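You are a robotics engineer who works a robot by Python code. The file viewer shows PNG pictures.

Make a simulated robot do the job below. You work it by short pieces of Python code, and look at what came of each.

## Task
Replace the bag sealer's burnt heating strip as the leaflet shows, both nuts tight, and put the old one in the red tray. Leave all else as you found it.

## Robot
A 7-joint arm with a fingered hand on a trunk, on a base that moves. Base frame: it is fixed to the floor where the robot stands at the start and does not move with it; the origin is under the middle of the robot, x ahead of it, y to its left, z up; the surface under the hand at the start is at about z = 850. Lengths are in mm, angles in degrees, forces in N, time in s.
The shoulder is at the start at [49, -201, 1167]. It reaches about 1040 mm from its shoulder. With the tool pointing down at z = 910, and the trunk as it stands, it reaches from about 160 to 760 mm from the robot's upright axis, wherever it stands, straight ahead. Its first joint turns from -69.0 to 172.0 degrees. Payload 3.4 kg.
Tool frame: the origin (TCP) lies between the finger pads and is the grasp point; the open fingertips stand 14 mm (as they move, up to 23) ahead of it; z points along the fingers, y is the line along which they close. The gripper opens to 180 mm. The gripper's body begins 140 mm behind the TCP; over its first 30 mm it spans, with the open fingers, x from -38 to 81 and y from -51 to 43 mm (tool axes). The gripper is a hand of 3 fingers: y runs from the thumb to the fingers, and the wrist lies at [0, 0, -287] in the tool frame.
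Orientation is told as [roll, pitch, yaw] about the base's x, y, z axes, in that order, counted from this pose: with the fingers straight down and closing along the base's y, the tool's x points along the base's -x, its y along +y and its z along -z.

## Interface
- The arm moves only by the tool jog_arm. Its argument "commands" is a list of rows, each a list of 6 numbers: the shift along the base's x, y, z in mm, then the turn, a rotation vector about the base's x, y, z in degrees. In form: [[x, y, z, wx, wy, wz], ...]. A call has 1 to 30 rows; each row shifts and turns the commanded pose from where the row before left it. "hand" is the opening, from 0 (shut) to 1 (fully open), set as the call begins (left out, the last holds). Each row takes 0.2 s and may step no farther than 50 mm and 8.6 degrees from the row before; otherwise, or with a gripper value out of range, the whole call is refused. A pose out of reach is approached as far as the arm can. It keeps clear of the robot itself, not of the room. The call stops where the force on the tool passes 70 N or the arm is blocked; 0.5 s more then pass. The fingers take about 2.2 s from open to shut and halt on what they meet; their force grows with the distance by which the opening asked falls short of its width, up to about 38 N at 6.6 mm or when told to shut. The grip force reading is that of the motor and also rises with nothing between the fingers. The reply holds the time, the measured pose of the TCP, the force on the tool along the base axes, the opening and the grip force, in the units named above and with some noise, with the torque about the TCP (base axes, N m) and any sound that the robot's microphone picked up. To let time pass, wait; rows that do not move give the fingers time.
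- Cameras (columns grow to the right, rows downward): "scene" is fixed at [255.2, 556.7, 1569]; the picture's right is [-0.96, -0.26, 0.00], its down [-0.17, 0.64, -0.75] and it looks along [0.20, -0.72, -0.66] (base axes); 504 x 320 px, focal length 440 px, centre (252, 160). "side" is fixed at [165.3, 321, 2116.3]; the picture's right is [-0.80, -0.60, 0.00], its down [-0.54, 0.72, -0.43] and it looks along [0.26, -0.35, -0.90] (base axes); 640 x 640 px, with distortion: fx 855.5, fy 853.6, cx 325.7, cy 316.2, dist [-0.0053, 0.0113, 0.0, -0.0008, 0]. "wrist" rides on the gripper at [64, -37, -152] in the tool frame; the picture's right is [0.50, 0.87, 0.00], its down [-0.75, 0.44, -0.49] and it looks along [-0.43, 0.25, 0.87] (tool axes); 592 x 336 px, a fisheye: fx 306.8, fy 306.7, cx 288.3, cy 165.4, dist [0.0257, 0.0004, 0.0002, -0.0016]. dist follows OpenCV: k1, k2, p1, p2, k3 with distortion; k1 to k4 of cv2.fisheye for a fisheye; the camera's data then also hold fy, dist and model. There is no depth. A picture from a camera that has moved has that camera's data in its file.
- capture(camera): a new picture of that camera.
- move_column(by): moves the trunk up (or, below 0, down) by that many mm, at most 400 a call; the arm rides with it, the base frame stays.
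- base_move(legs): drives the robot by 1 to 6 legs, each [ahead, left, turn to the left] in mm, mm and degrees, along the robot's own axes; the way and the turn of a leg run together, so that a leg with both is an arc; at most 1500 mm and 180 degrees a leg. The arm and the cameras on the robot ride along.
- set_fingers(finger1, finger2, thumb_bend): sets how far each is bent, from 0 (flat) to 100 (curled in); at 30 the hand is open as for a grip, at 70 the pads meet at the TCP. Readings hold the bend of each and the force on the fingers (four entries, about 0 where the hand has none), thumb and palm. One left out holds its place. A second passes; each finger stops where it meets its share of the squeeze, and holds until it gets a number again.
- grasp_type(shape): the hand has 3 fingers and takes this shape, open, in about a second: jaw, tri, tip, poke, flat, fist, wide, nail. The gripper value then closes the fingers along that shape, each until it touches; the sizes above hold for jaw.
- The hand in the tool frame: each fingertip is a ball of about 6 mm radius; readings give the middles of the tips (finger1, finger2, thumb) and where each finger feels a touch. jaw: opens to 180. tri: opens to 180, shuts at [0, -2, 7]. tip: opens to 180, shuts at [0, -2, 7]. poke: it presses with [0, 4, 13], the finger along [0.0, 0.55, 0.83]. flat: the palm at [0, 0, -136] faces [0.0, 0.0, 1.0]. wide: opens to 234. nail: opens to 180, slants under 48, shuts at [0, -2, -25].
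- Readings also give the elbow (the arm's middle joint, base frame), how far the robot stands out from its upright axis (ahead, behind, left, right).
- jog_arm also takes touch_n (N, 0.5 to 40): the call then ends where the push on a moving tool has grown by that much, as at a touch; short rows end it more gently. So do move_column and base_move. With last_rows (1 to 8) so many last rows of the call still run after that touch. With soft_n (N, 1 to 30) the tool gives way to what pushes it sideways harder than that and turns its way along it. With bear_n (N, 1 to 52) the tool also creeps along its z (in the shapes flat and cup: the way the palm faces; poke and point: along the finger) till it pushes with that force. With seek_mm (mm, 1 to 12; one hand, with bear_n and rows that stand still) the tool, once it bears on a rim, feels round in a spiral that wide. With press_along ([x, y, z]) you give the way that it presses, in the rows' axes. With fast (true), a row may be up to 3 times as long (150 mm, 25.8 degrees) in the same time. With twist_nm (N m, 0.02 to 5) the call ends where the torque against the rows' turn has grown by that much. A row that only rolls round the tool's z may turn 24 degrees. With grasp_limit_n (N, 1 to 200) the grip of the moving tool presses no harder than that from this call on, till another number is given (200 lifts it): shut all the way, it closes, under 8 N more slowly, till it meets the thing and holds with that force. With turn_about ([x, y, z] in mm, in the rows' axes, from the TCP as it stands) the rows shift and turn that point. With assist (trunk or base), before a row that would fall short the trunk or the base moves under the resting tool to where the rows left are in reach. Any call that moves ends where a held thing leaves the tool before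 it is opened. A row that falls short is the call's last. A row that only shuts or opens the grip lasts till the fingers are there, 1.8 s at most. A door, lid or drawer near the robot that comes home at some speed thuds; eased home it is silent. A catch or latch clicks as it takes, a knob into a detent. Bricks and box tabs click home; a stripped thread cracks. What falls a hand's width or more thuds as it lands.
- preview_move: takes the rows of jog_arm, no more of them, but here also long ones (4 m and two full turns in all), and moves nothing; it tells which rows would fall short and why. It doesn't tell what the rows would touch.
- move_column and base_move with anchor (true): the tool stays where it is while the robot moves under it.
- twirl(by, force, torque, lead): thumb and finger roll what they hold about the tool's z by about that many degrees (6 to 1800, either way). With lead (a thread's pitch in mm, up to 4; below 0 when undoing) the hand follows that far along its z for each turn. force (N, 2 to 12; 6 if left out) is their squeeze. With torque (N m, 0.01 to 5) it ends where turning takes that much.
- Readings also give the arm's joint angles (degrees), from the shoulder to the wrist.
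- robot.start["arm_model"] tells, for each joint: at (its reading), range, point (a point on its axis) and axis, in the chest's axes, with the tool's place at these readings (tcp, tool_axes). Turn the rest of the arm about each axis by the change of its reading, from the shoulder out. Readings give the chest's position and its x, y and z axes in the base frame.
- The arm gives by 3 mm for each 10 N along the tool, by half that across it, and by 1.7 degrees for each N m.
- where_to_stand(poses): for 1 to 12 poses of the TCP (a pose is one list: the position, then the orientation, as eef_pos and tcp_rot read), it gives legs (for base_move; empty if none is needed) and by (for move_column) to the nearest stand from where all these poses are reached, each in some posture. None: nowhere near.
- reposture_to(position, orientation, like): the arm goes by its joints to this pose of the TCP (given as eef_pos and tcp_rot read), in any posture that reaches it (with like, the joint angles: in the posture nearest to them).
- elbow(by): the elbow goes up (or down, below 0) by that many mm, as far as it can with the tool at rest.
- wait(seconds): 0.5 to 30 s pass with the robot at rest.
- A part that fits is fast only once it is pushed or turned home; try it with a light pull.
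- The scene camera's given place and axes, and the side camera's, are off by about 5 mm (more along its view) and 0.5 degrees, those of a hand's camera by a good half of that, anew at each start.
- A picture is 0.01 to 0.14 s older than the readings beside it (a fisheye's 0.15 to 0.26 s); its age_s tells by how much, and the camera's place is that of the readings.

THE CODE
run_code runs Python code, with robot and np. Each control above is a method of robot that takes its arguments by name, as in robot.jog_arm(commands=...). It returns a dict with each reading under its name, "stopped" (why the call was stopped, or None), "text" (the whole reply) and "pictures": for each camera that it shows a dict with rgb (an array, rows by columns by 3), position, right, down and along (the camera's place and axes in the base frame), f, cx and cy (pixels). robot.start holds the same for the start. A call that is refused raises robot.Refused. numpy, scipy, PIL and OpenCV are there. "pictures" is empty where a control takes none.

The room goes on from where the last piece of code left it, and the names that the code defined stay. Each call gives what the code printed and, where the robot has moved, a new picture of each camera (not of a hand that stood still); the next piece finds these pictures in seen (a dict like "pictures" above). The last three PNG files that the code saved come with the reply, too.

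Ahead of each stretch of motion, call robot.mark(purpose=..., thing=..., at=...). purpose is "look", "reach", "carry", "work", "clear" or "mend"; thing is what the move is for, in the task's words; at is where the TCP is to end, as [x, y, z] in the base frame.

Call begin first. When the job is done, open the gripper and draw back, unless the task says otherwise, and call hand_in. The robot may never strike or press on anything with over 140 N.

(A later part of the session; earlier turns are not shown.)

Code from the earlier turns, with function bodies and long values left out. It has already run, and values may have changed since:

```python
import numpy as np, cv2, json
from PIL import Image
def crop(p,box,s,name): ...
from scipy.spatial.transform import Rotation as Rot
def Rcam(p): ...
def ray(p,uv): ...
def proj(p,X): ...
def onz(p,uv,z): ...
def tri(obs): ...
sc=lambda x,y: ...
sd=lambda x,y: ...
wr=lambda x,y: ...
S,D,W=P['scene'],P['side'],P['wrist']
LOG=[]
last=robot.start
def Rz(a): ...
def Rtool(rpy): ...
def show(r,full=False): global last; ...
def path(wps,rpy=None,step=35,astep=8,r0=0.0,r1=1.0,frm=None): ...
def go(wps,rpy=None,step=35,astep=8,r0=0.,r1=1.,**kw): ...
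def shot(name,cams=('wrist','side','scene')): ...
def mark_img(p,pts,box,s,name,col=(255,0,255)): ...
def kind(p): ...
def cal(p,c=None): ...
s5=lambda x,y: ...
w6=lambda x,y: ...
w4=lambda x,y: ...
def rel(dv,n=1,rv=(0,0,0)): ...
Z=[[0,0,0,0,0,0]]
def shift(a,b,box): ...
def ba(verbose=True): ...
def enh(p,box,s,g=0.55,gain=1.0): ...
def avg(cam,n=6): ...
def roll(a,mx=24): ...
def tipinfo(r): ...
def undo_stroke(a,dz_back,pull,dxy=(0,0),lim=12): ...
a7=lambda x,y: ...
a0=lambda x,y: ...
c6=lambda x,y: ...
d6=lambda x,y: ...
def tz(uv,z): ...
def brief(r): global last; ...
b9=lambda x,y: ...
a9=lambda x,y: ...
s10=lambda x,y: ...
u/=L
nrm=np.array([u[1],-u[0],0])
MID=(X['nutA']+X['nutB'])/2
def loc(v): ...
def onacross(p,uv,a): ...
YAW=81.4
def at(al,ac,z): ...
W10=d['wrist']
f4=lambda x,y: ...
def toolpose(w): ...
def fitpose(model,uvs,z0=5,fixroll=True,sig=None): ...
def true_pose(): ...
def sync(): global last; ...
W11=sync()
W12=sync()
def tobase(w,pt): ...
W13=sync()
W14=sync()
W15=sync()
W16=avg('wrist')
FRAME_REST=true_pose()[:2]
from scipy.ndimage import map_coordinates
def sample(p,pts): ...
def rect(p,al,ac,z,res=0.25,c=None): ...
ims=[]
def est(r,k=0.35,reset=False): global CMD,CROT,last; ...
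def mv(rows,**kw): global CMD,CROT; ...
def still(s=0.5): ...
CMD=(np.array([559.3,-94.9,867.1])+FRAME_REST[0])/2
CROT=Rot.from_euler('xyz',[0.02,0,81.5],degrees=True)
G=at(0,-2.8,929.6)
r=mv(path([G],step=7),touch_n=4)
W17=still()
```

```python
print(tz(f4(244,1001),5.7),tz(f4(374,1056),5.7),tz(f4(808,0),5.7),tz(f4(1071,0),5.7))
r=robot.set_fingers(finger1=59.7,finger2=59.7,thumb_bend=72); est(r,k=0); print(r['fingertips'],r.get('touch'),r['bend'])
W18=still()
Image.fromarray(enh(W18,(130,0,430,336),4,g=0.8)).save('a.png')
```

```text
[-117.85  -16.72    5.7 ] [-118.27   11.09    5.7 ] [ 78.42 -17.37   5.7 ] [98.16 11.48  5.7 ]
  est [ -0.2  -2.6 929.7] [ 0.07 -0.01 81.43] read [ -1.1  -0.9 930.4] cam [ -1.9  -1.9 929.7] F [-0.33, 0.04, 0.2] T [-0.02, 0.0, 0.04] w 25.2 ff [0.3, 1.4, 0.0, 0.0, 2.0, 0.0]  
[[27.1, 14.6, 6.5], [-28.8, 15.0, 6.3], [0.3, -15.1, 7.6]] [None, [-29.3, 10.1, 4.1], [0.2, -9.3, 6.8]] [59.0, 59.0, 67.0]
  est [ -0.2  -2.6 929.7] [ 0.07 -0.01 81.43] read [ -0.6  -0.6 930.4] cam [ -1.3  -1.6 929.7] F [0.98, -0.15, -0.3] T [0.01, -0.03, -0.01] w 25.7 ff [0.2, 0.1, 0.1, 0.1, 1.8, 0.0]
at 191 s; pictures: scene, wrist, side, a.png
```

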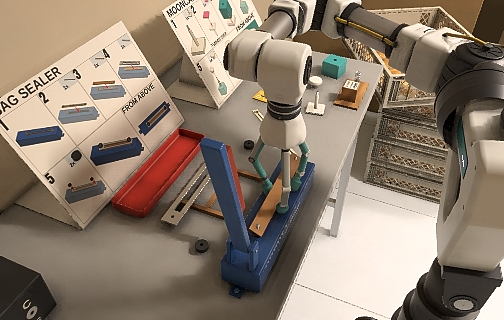

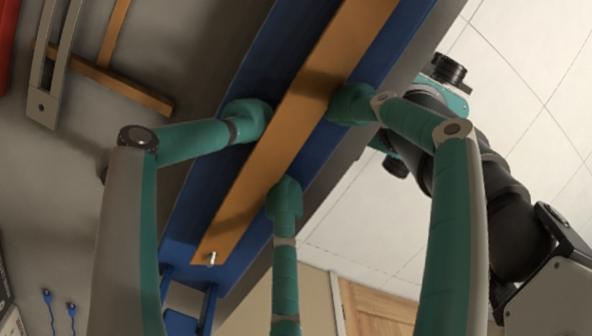

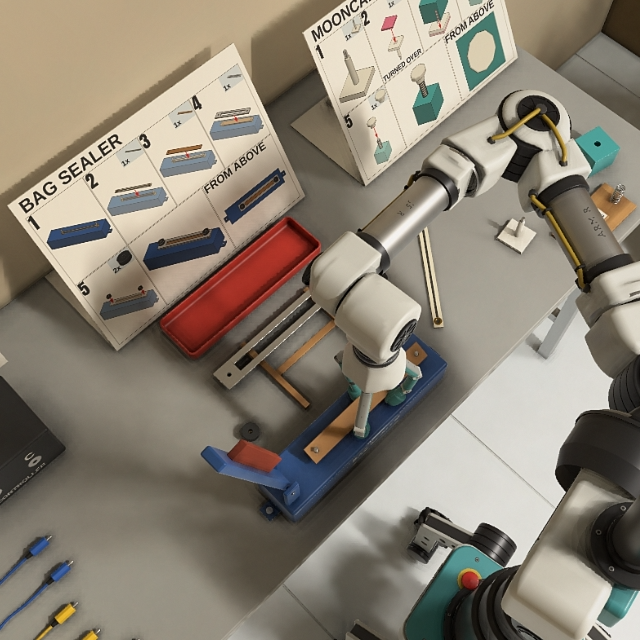

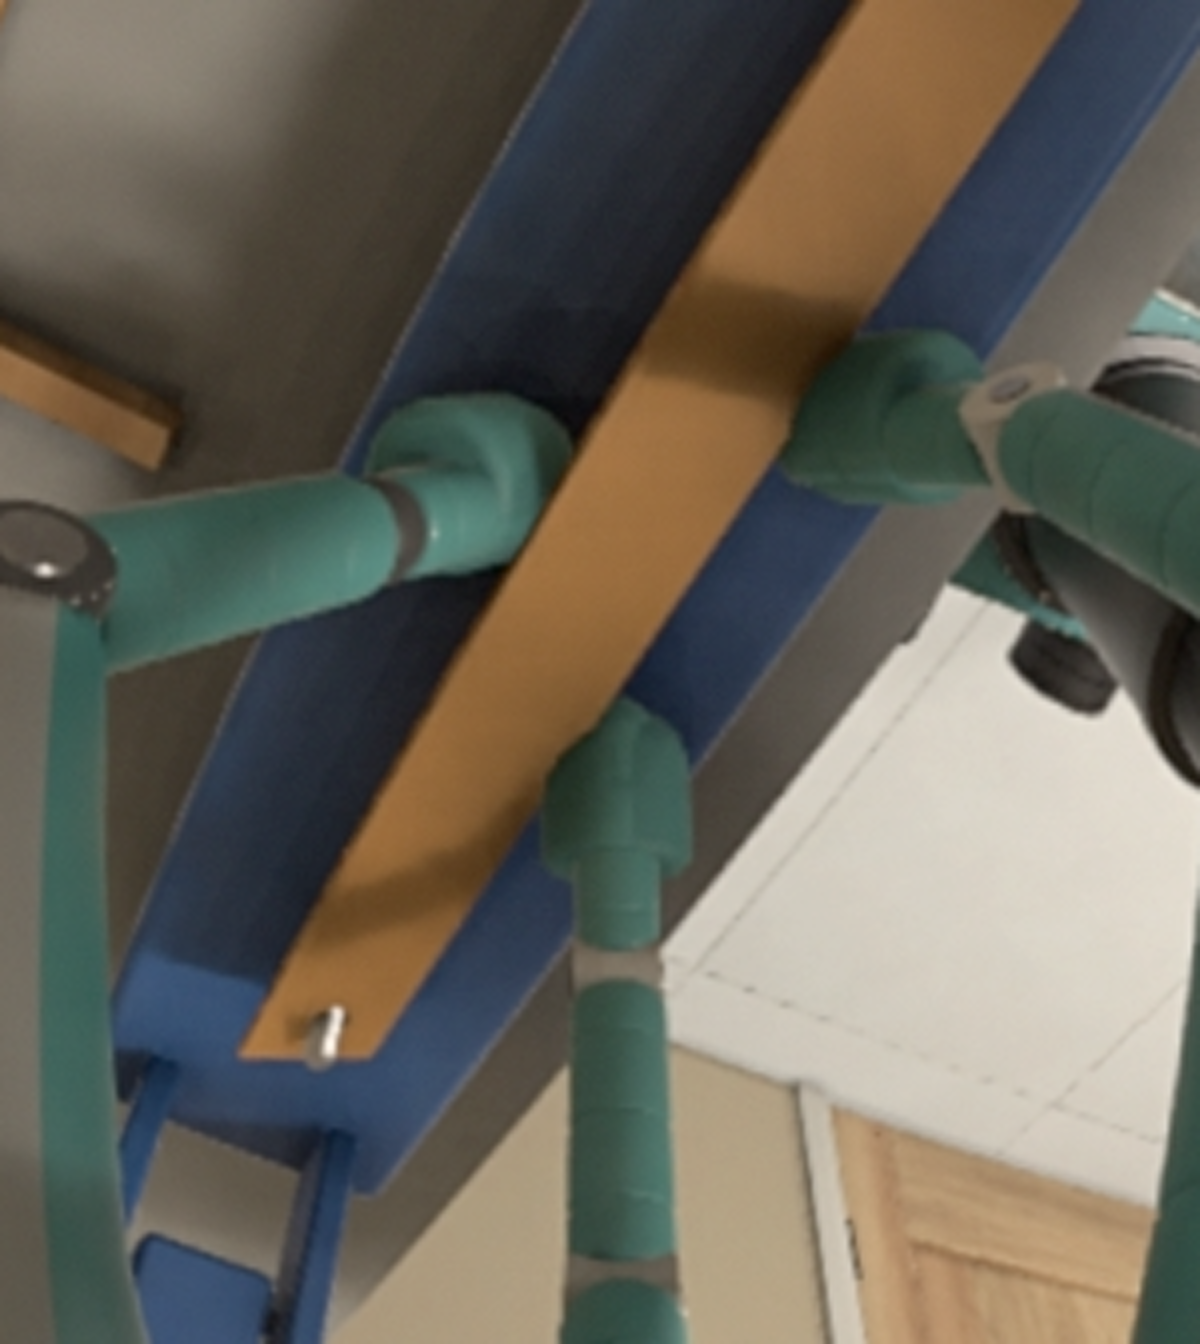

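```python
robot.mark(purpose='mend',thing='brown cover: let it lie flat and pinch it lightly',at=at(0,-5.7,929.9).round(1).tolist())
r=mv(Z*2+rel(-3.1*nrm+[0,0,0.2],2)+Z,hand=0.34,grasp_limit_n=3); print(r['fingertips'])
W19=still()
Image.fromarray(enh(W19,(130,0,430,336),4,g=0.8)).save('a.png')
```

```text
est [ -0.   -5.7 930. ] [ 0.09 -0.01 81.47] read [ -0.3  -5.4 931.1] cam [  1.   -6.  929.2] F [-0.3, -0.9, -0.5] T [-0.02, -0.01, 0.0] w 60.8 ff [0.0, 0.1, 0.0, 0.1, 0.0, 0.0]  
[[32.1, 19.4, 7.0], [-32.7, 18.8, 7.7], [-0.1, -37.0, 8.4]]
  est [ -0.   -5.7 930. ] [ 0.09 -0.01 81.47] read [ -0.4  -5.5 931.2] cam [  0.9  -6.  929.3] F [0.04, -0.2, -0.1] T [0.0, 0.01, -0.01] w 60.8 ff [0.1, 0.1, 0.0, 0.0, 0.0, 0.1]
at 193 s; pictures: scene, wrist, side, a.png
```

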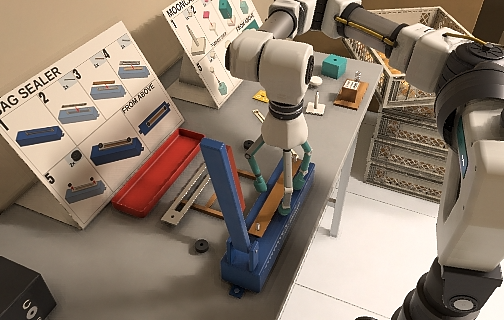

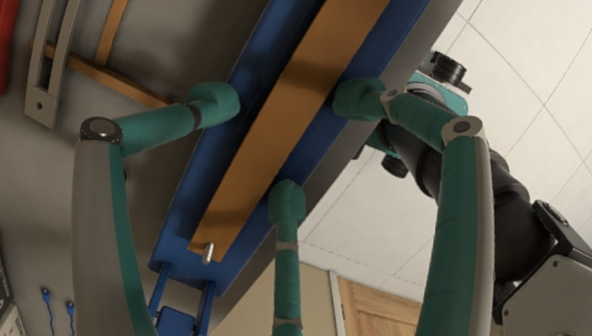

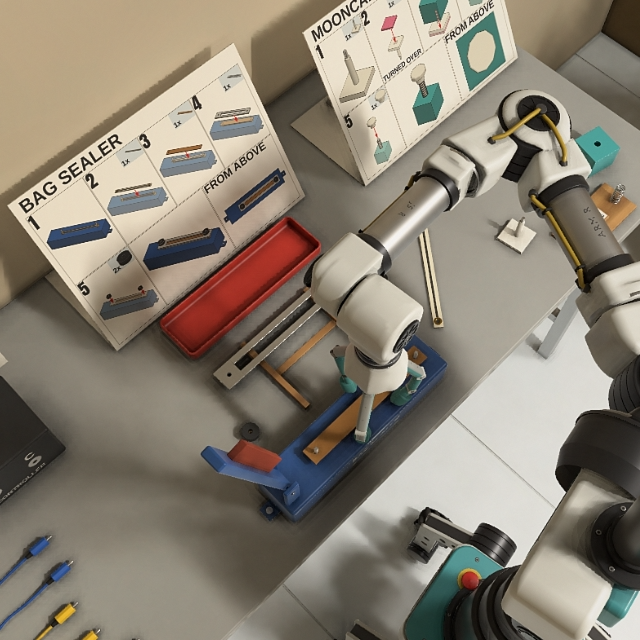

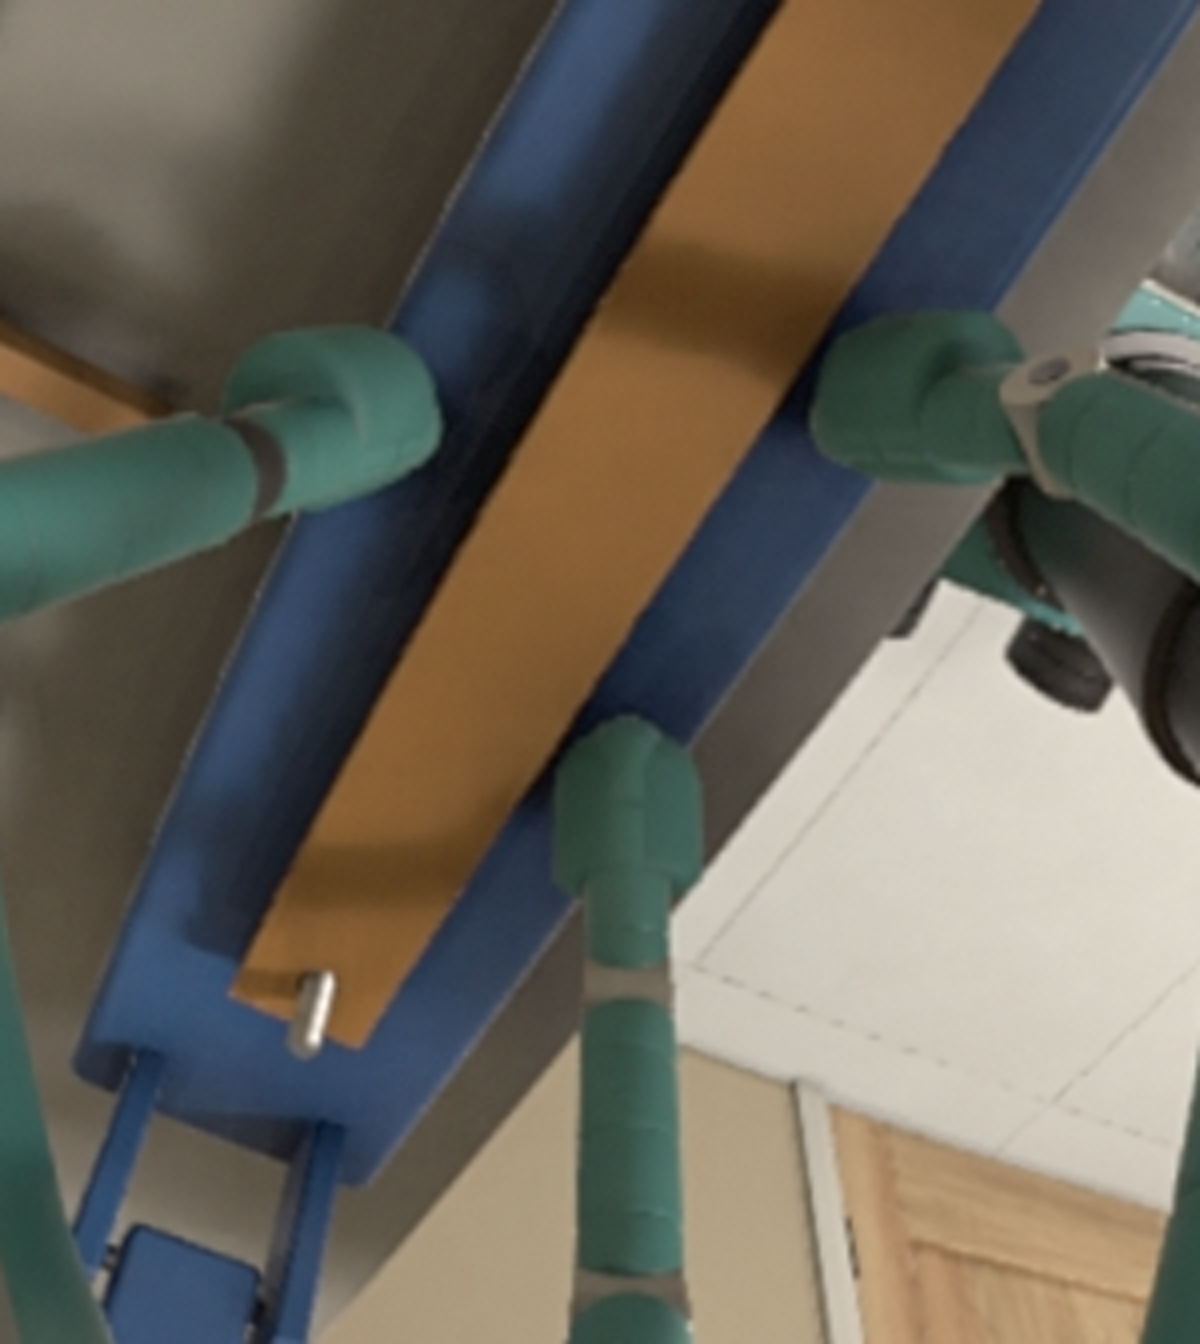

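```python
print(tz(f4(230,995),6),tz(f4(361,1050),6),tz(f4(785,0),6),tz(f4(1041,0),6))
r=mv(Z*2,hand=0,grasp_limit_n=3); print(r['fingertips'],r.get('touch'),r['bend'],r['gripper_force'])
r=robot.wait(seconds=1.0); W20=est(r,k=0); print(r['fingertips'],r.get('touch'),r['bend'],r['gripper_force'])
Image.fromarray(enh(W20,(130,0,430,336),4,g=0.8)).save('a.png')
```

```text
[-118.18  -19.64    6.  ] [-118.37    8.28    6.  ] [ 76.88 -19.82   6.  ] [95.76  8.19  6.  ]
  est [  0.1  -5.7 930. ] [ 0.1  -0.   81.47] read [ -0.4  -5.4 931.1] cam [  0.8  -5.9 929.1] F [-0.07, -0.35, 0.01] T [0.0, 0.01, 0.01] w 34.7 ff [2.2, 1.7, 0.0, 0.0, 3.7, 0.0]  
[[18.8, 13.2, 7.2], [-20.6, 13.2, 6.8], [-0.8, -24.8, 7.5]] [[19.5, 8.2, 6.8], [-19.8, 8.5, 7.3], [0.2, -19.9, 7.0]] [63.0, 62.0, 62.0] 2.5
  est [  0.1  -5.7 930. ] [ 0.1  -0.   81.47] read [ -0.5  -5.6 931.1] cam [  0.8  -6.1 929.2] F [-0.25, -0.2, 0.2] T [-0.02, 0.04, 0.02] w 34.7 ff [2.6, 1.9, 0.1, 0.0, 4.1, 0.1]  
[[17.9, 12.4, 6.7], [-21.6, 12.5, 7.0], [0.1, -24.5, 8.3]] [[18.8, 8.3, 7.6], [-21.9, 7.2, 6.6], [0.0, -19.6, 8.6]] [63.0, 62.0, 62.0] 3.1
at 196 s; pictures: scene, wrist, side, a.png
```

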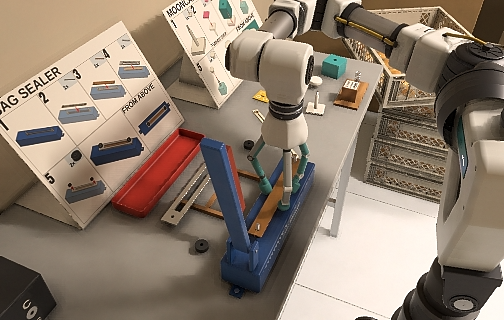

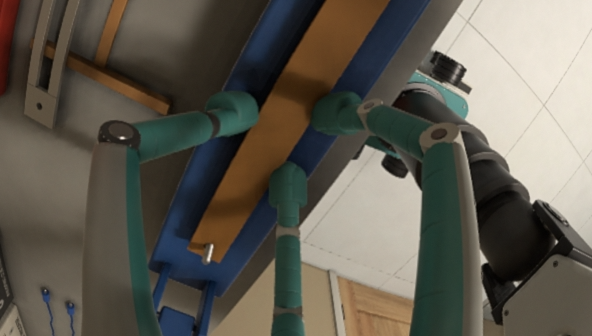

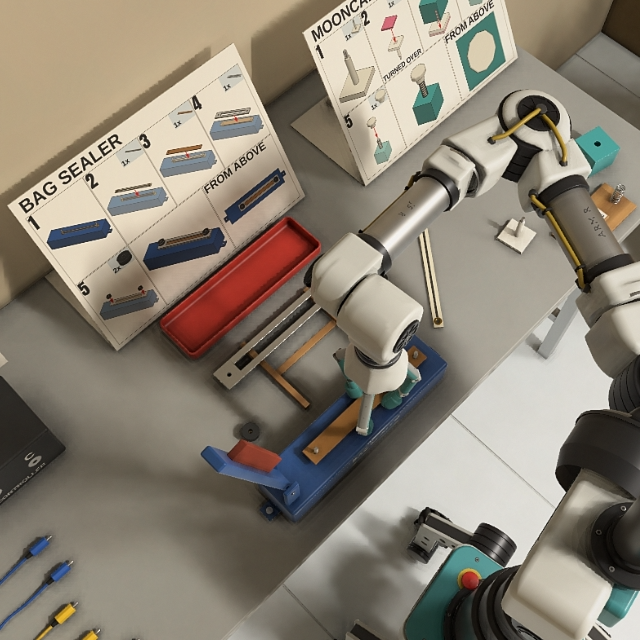

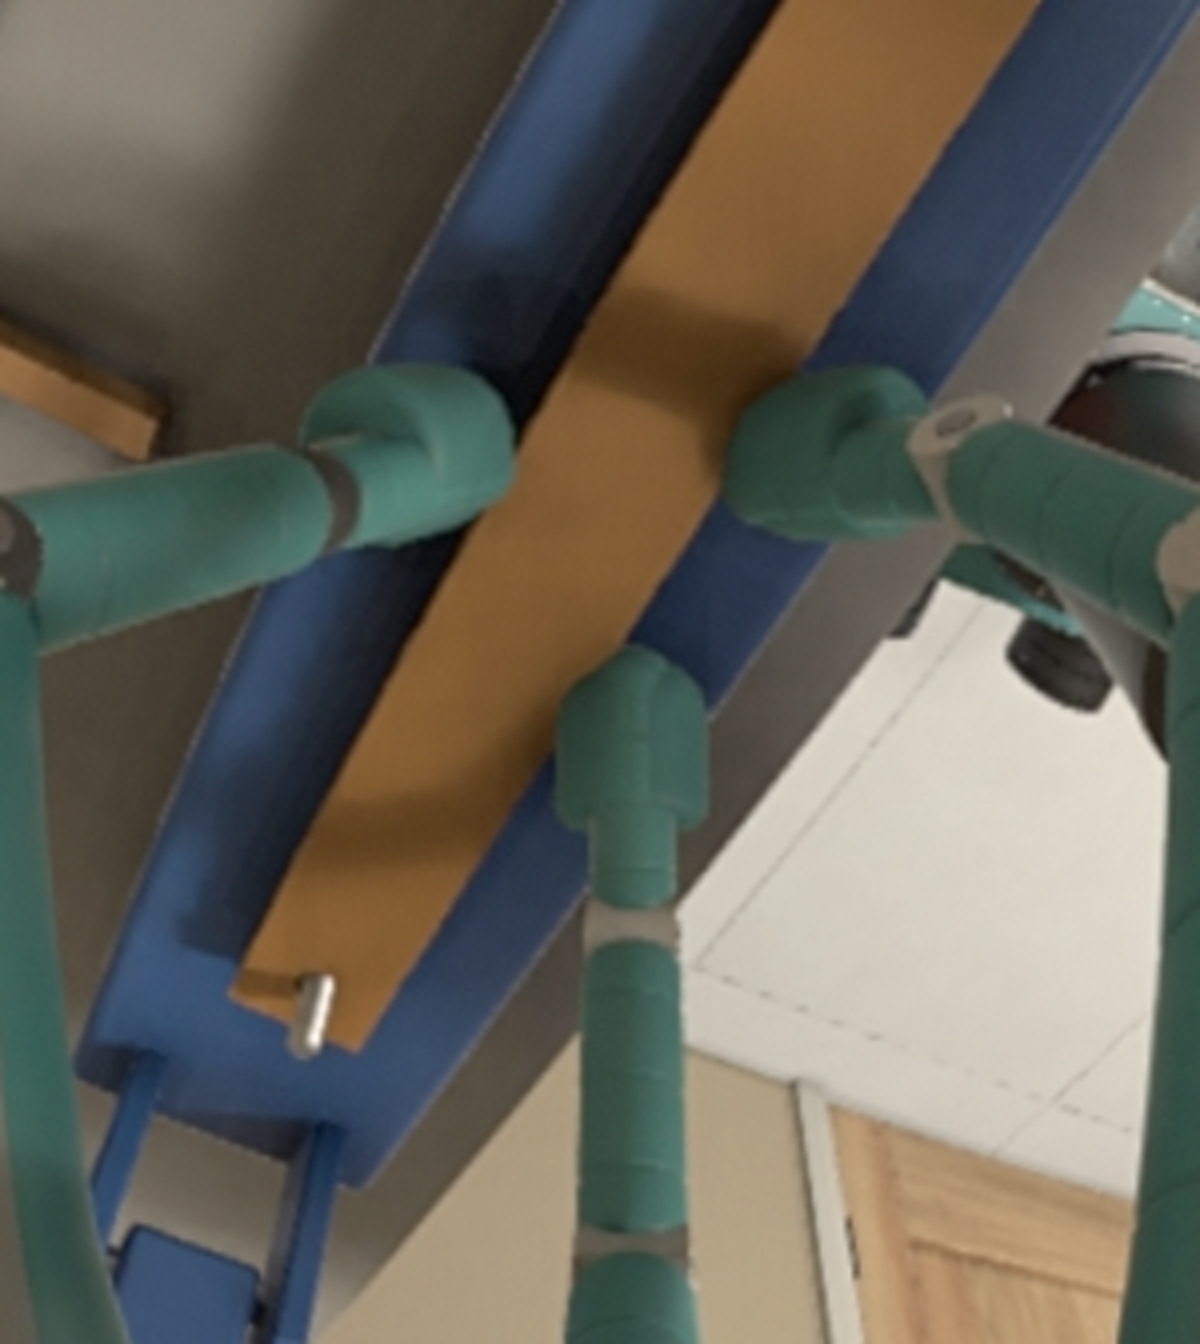

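```python
robot.mark(purpose='carry',thing='brown cover',at=at(-6,95,869.5).round(1).tolist())
r=mv(rel([0,0,28],6),touch_n=4); print(r['fingertips'],r.get('touch'))
W21=still(); Image.fromarray(enh(W21,(130,0,430,336),4,g=0.8)).save('a.png')
D5=avg('side');crop(D5,(290,300,470,480),6,'b.png')
```

```text
est [ -0.1  -5.8 958.4] [ 0.12 -0.01 81.45] read [ -1.   -6.2 959.2] cam [  0.4  -5.5 958.9] F [-1.2, -0.3, -0.2] T [-0.03, 0.0, -0.02] w 34.2 ff [2.6, 1.1, 0.0, 0.0, 3.8, 0.1]  
[[19.6, 12.5, 7.1], [-20.4, 11.4, 6.5], [0.1, -24.5, 8.3]] [[17.8, 8.3, 6.3], [-21.9, 7.4, 13.7], [0.2, -20.2, 7.8]]
  est [ -0.1  -5.8 958.4] [ 0.12 -0.01 81.45] read [ -1.1  -6.3 959.4] cam [  0.3  -5.6 959.1] F [0.5, 0.16, -0.24] T [0.05, -0.03, -0.03] w 34.2 ff [2.6, 1.2, 0.0, 0.1, 3.8, 0.1]
at 198 s; pictures: scene, wrist, side, a.png, b.png
```

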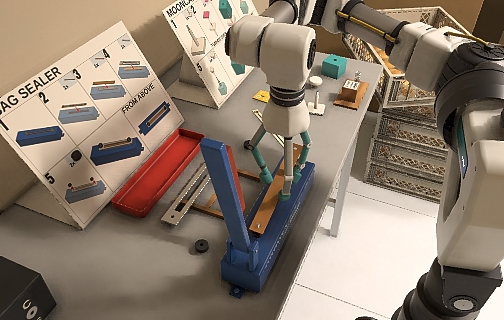

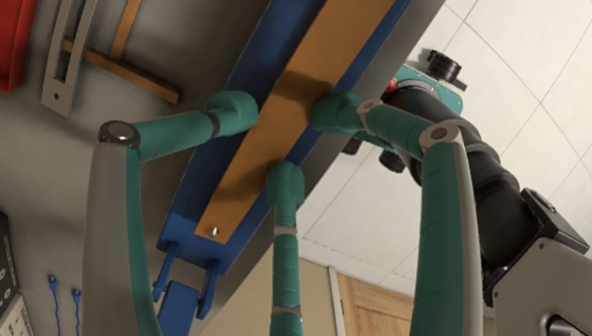

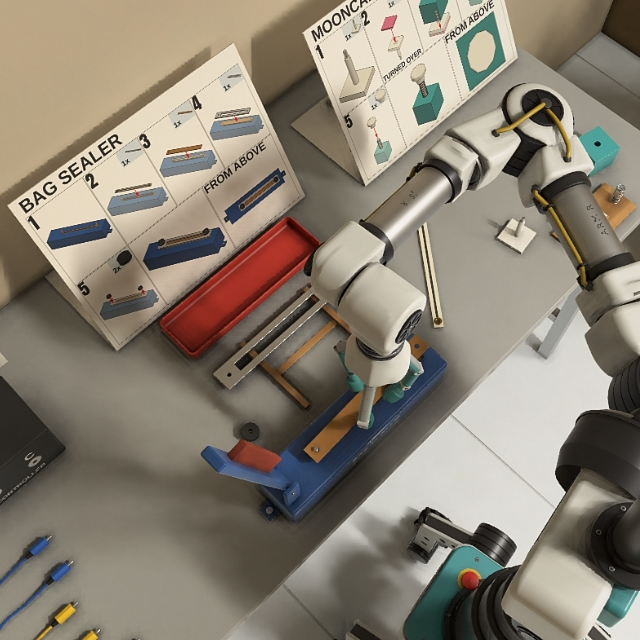

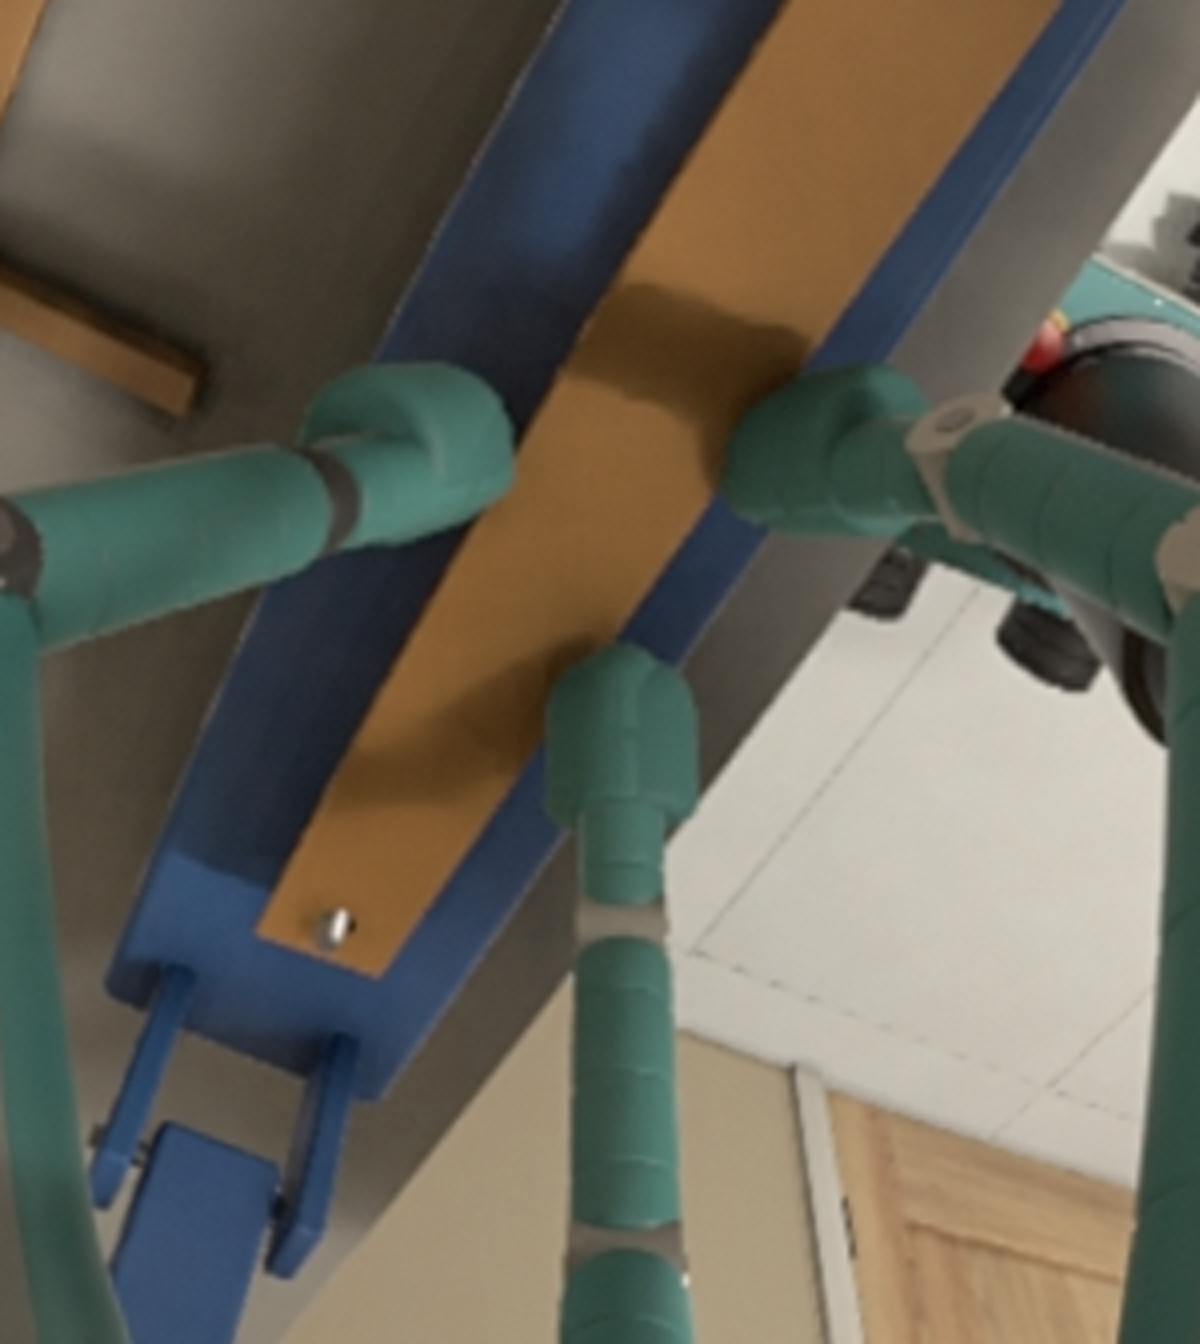

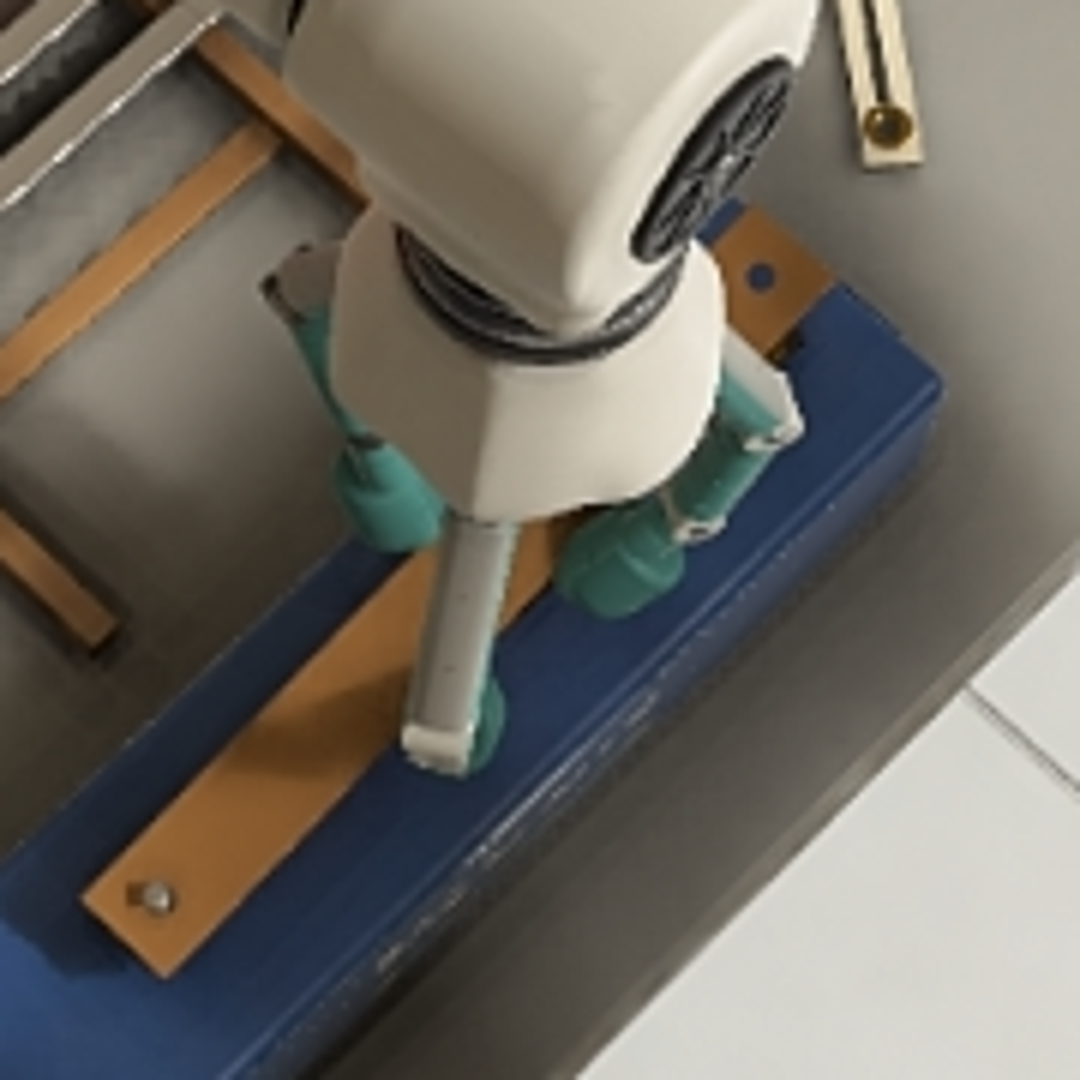

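```python
W21=avg('wrist'); box=(190,205,240,255)
Image.fromarray(np.hstack([enh(W21,box,14,g=0.7),enh(D5,(300,435,330,465),700/30,g=0.7)])).save('a.png')
crop(avg('scene'),(230,140,330,250),10,'c.png')
for q in [(80,900),(165,981),(758,205),(838,286),(761,276)]:
    print(q,[loc(onz(cal(D),d6(*q),z)) for z in ((932,936) if q[0]<300 else (968,972))])
for q in [(257,935),(380,978)]: print(q,[loc(tobase(W21,tz(f4(*q),z))[0]) for z in (24,26,28)])
print('stud tip',loc(tobase(W21,tz(f4(331,940),17.5))[0]))
```

```text
(80, 900) [array([117.3,  13.7, 932. ]), array([118.1,  12.7, 936. ])]
(165, 981) [array([116.9, -14.6, 932. ]), array([117.7, -15.4, 936. ])]
(758, 205) [array([-116.,   14.,  968.]), array([-114.4,   13. ,  972. ])]
(838, 286) [array([-113.8,  -14.4,  968. ]), array([-112.2,  -15.3,  972. ])]
(761, 276) [array([-102.5,    0.6,  968. ]), array([-100.9,   -0.3,  972. ])]
(257, 935) [array([118.3,  12.8, 935.1]), array([120.3,  12.6, 933.1]), array([122.3,  12.4, 931.1])]
(380, 978) [array([115.7, -13.9, 935.2]), array([117.7, -14.4, 933.2]), array([119.7, -14.9, 931.2])]
stud tip [104.8   0.1 941.6]
at 198 s; pictures: a.png, c.png
```

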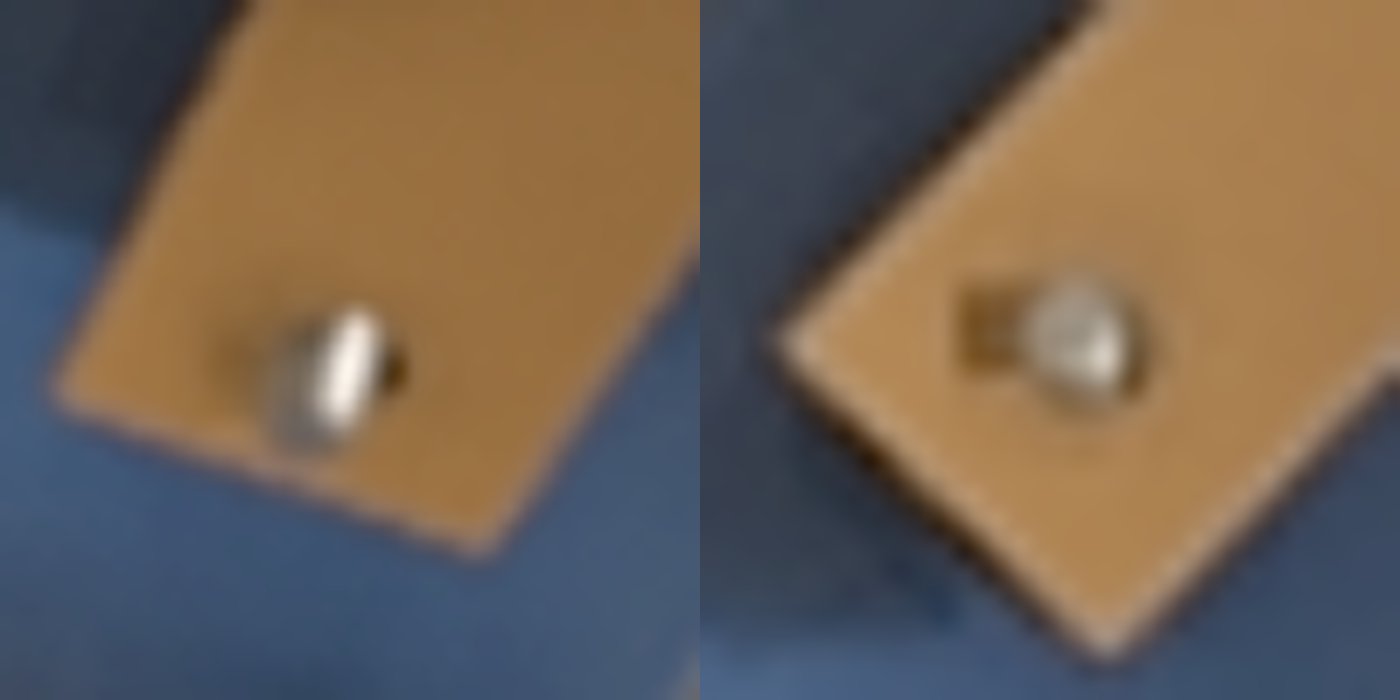

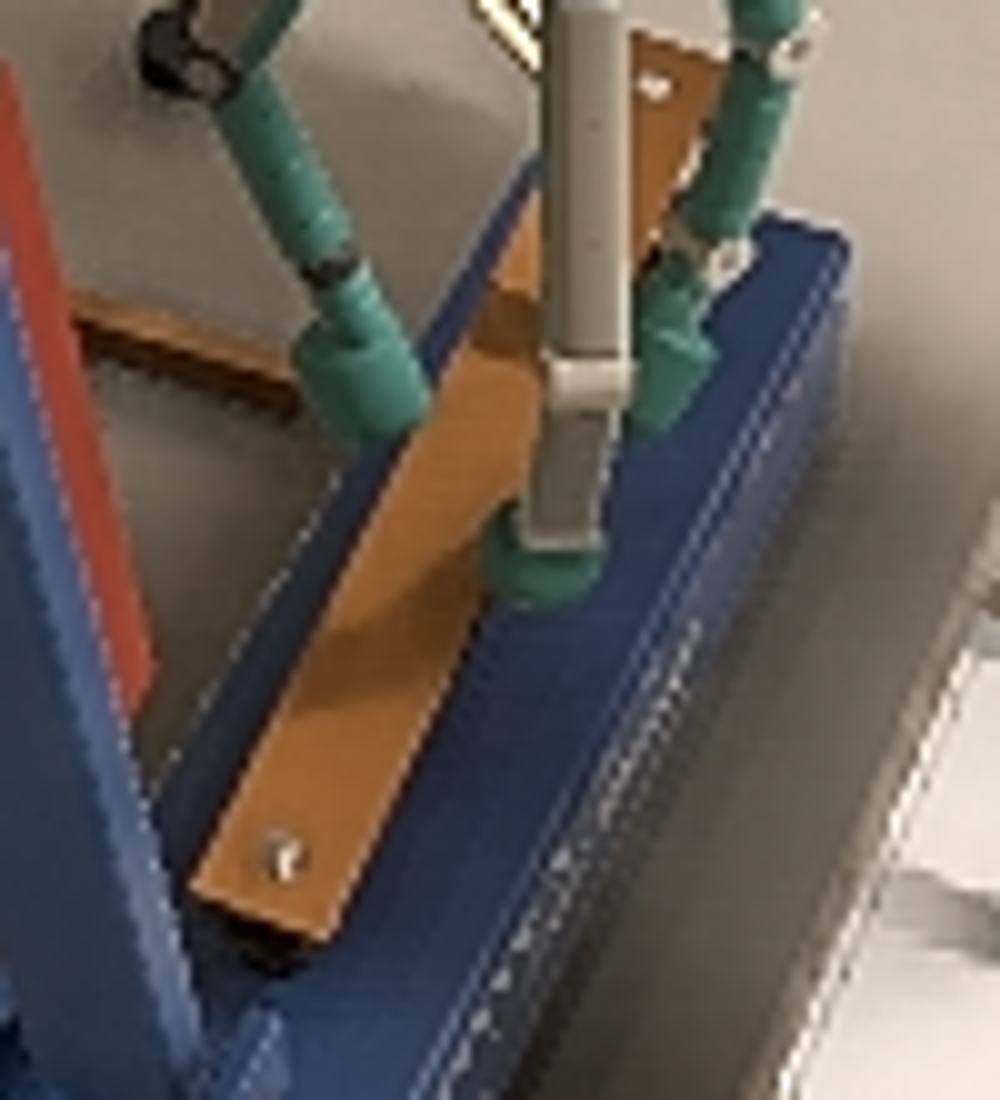

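```python
robot.mark(purpose='mend',thing='brown cover: free its hole from the near stud',at=at(1,-5.5,972).round(1).tolist())
r=mv(rel(1.2*u+0.4*nrm,2,[0,0,-1.1])+rel([0,0,13],5),touch_n=3); print(r['fingertips'],r.get('touch'))
W22=still(); Image.fromarray(enh(W22,(130,0,430,336),4,g=0.8)).save('a.png')
D5=avg('side');crop(D5,(290,300,470,480),6,'b.png');crop(avg('scene'),(230,140,330,250),10,'c.png')
```

```text
est [  1.2  -5.5 971.4] [ 0.15 -0.03 80.35] read [  1.3  -6.1 971.5] cam [  1.5  -5.3 971.2] F [0.0, 0.0, -0.7] T [0.04, -0.02, 0.0] w 34.2 ff [2.4, 1.3, 0.1, 0.0, 3.7, 0.0]  
[[19.6, 12.5, 7.1], [-20.4, 11.4, 6.5], [0.1, -24.5, 8.3]] [[18.1, 7.4, 6.3], [-22.2, 8.0, 14.6], [-0.3, -20.0, 8.1]]
  est [  1.2  -5.5 971.4] [ 0.15 -0.03 80.35] read [  1.4  -5.9 971.6] cam [  1.5  -5.2 971.3] F [-0.14, -0.29, -0.15] T [-0.01, 0.02, -0.01] w 34.2 ff [2.4, 1.4, 0.0, 0.0, 3.7, 0.0]
at 200 s; pictures: scene, wrist, side, a.png, b.png, c.png
```

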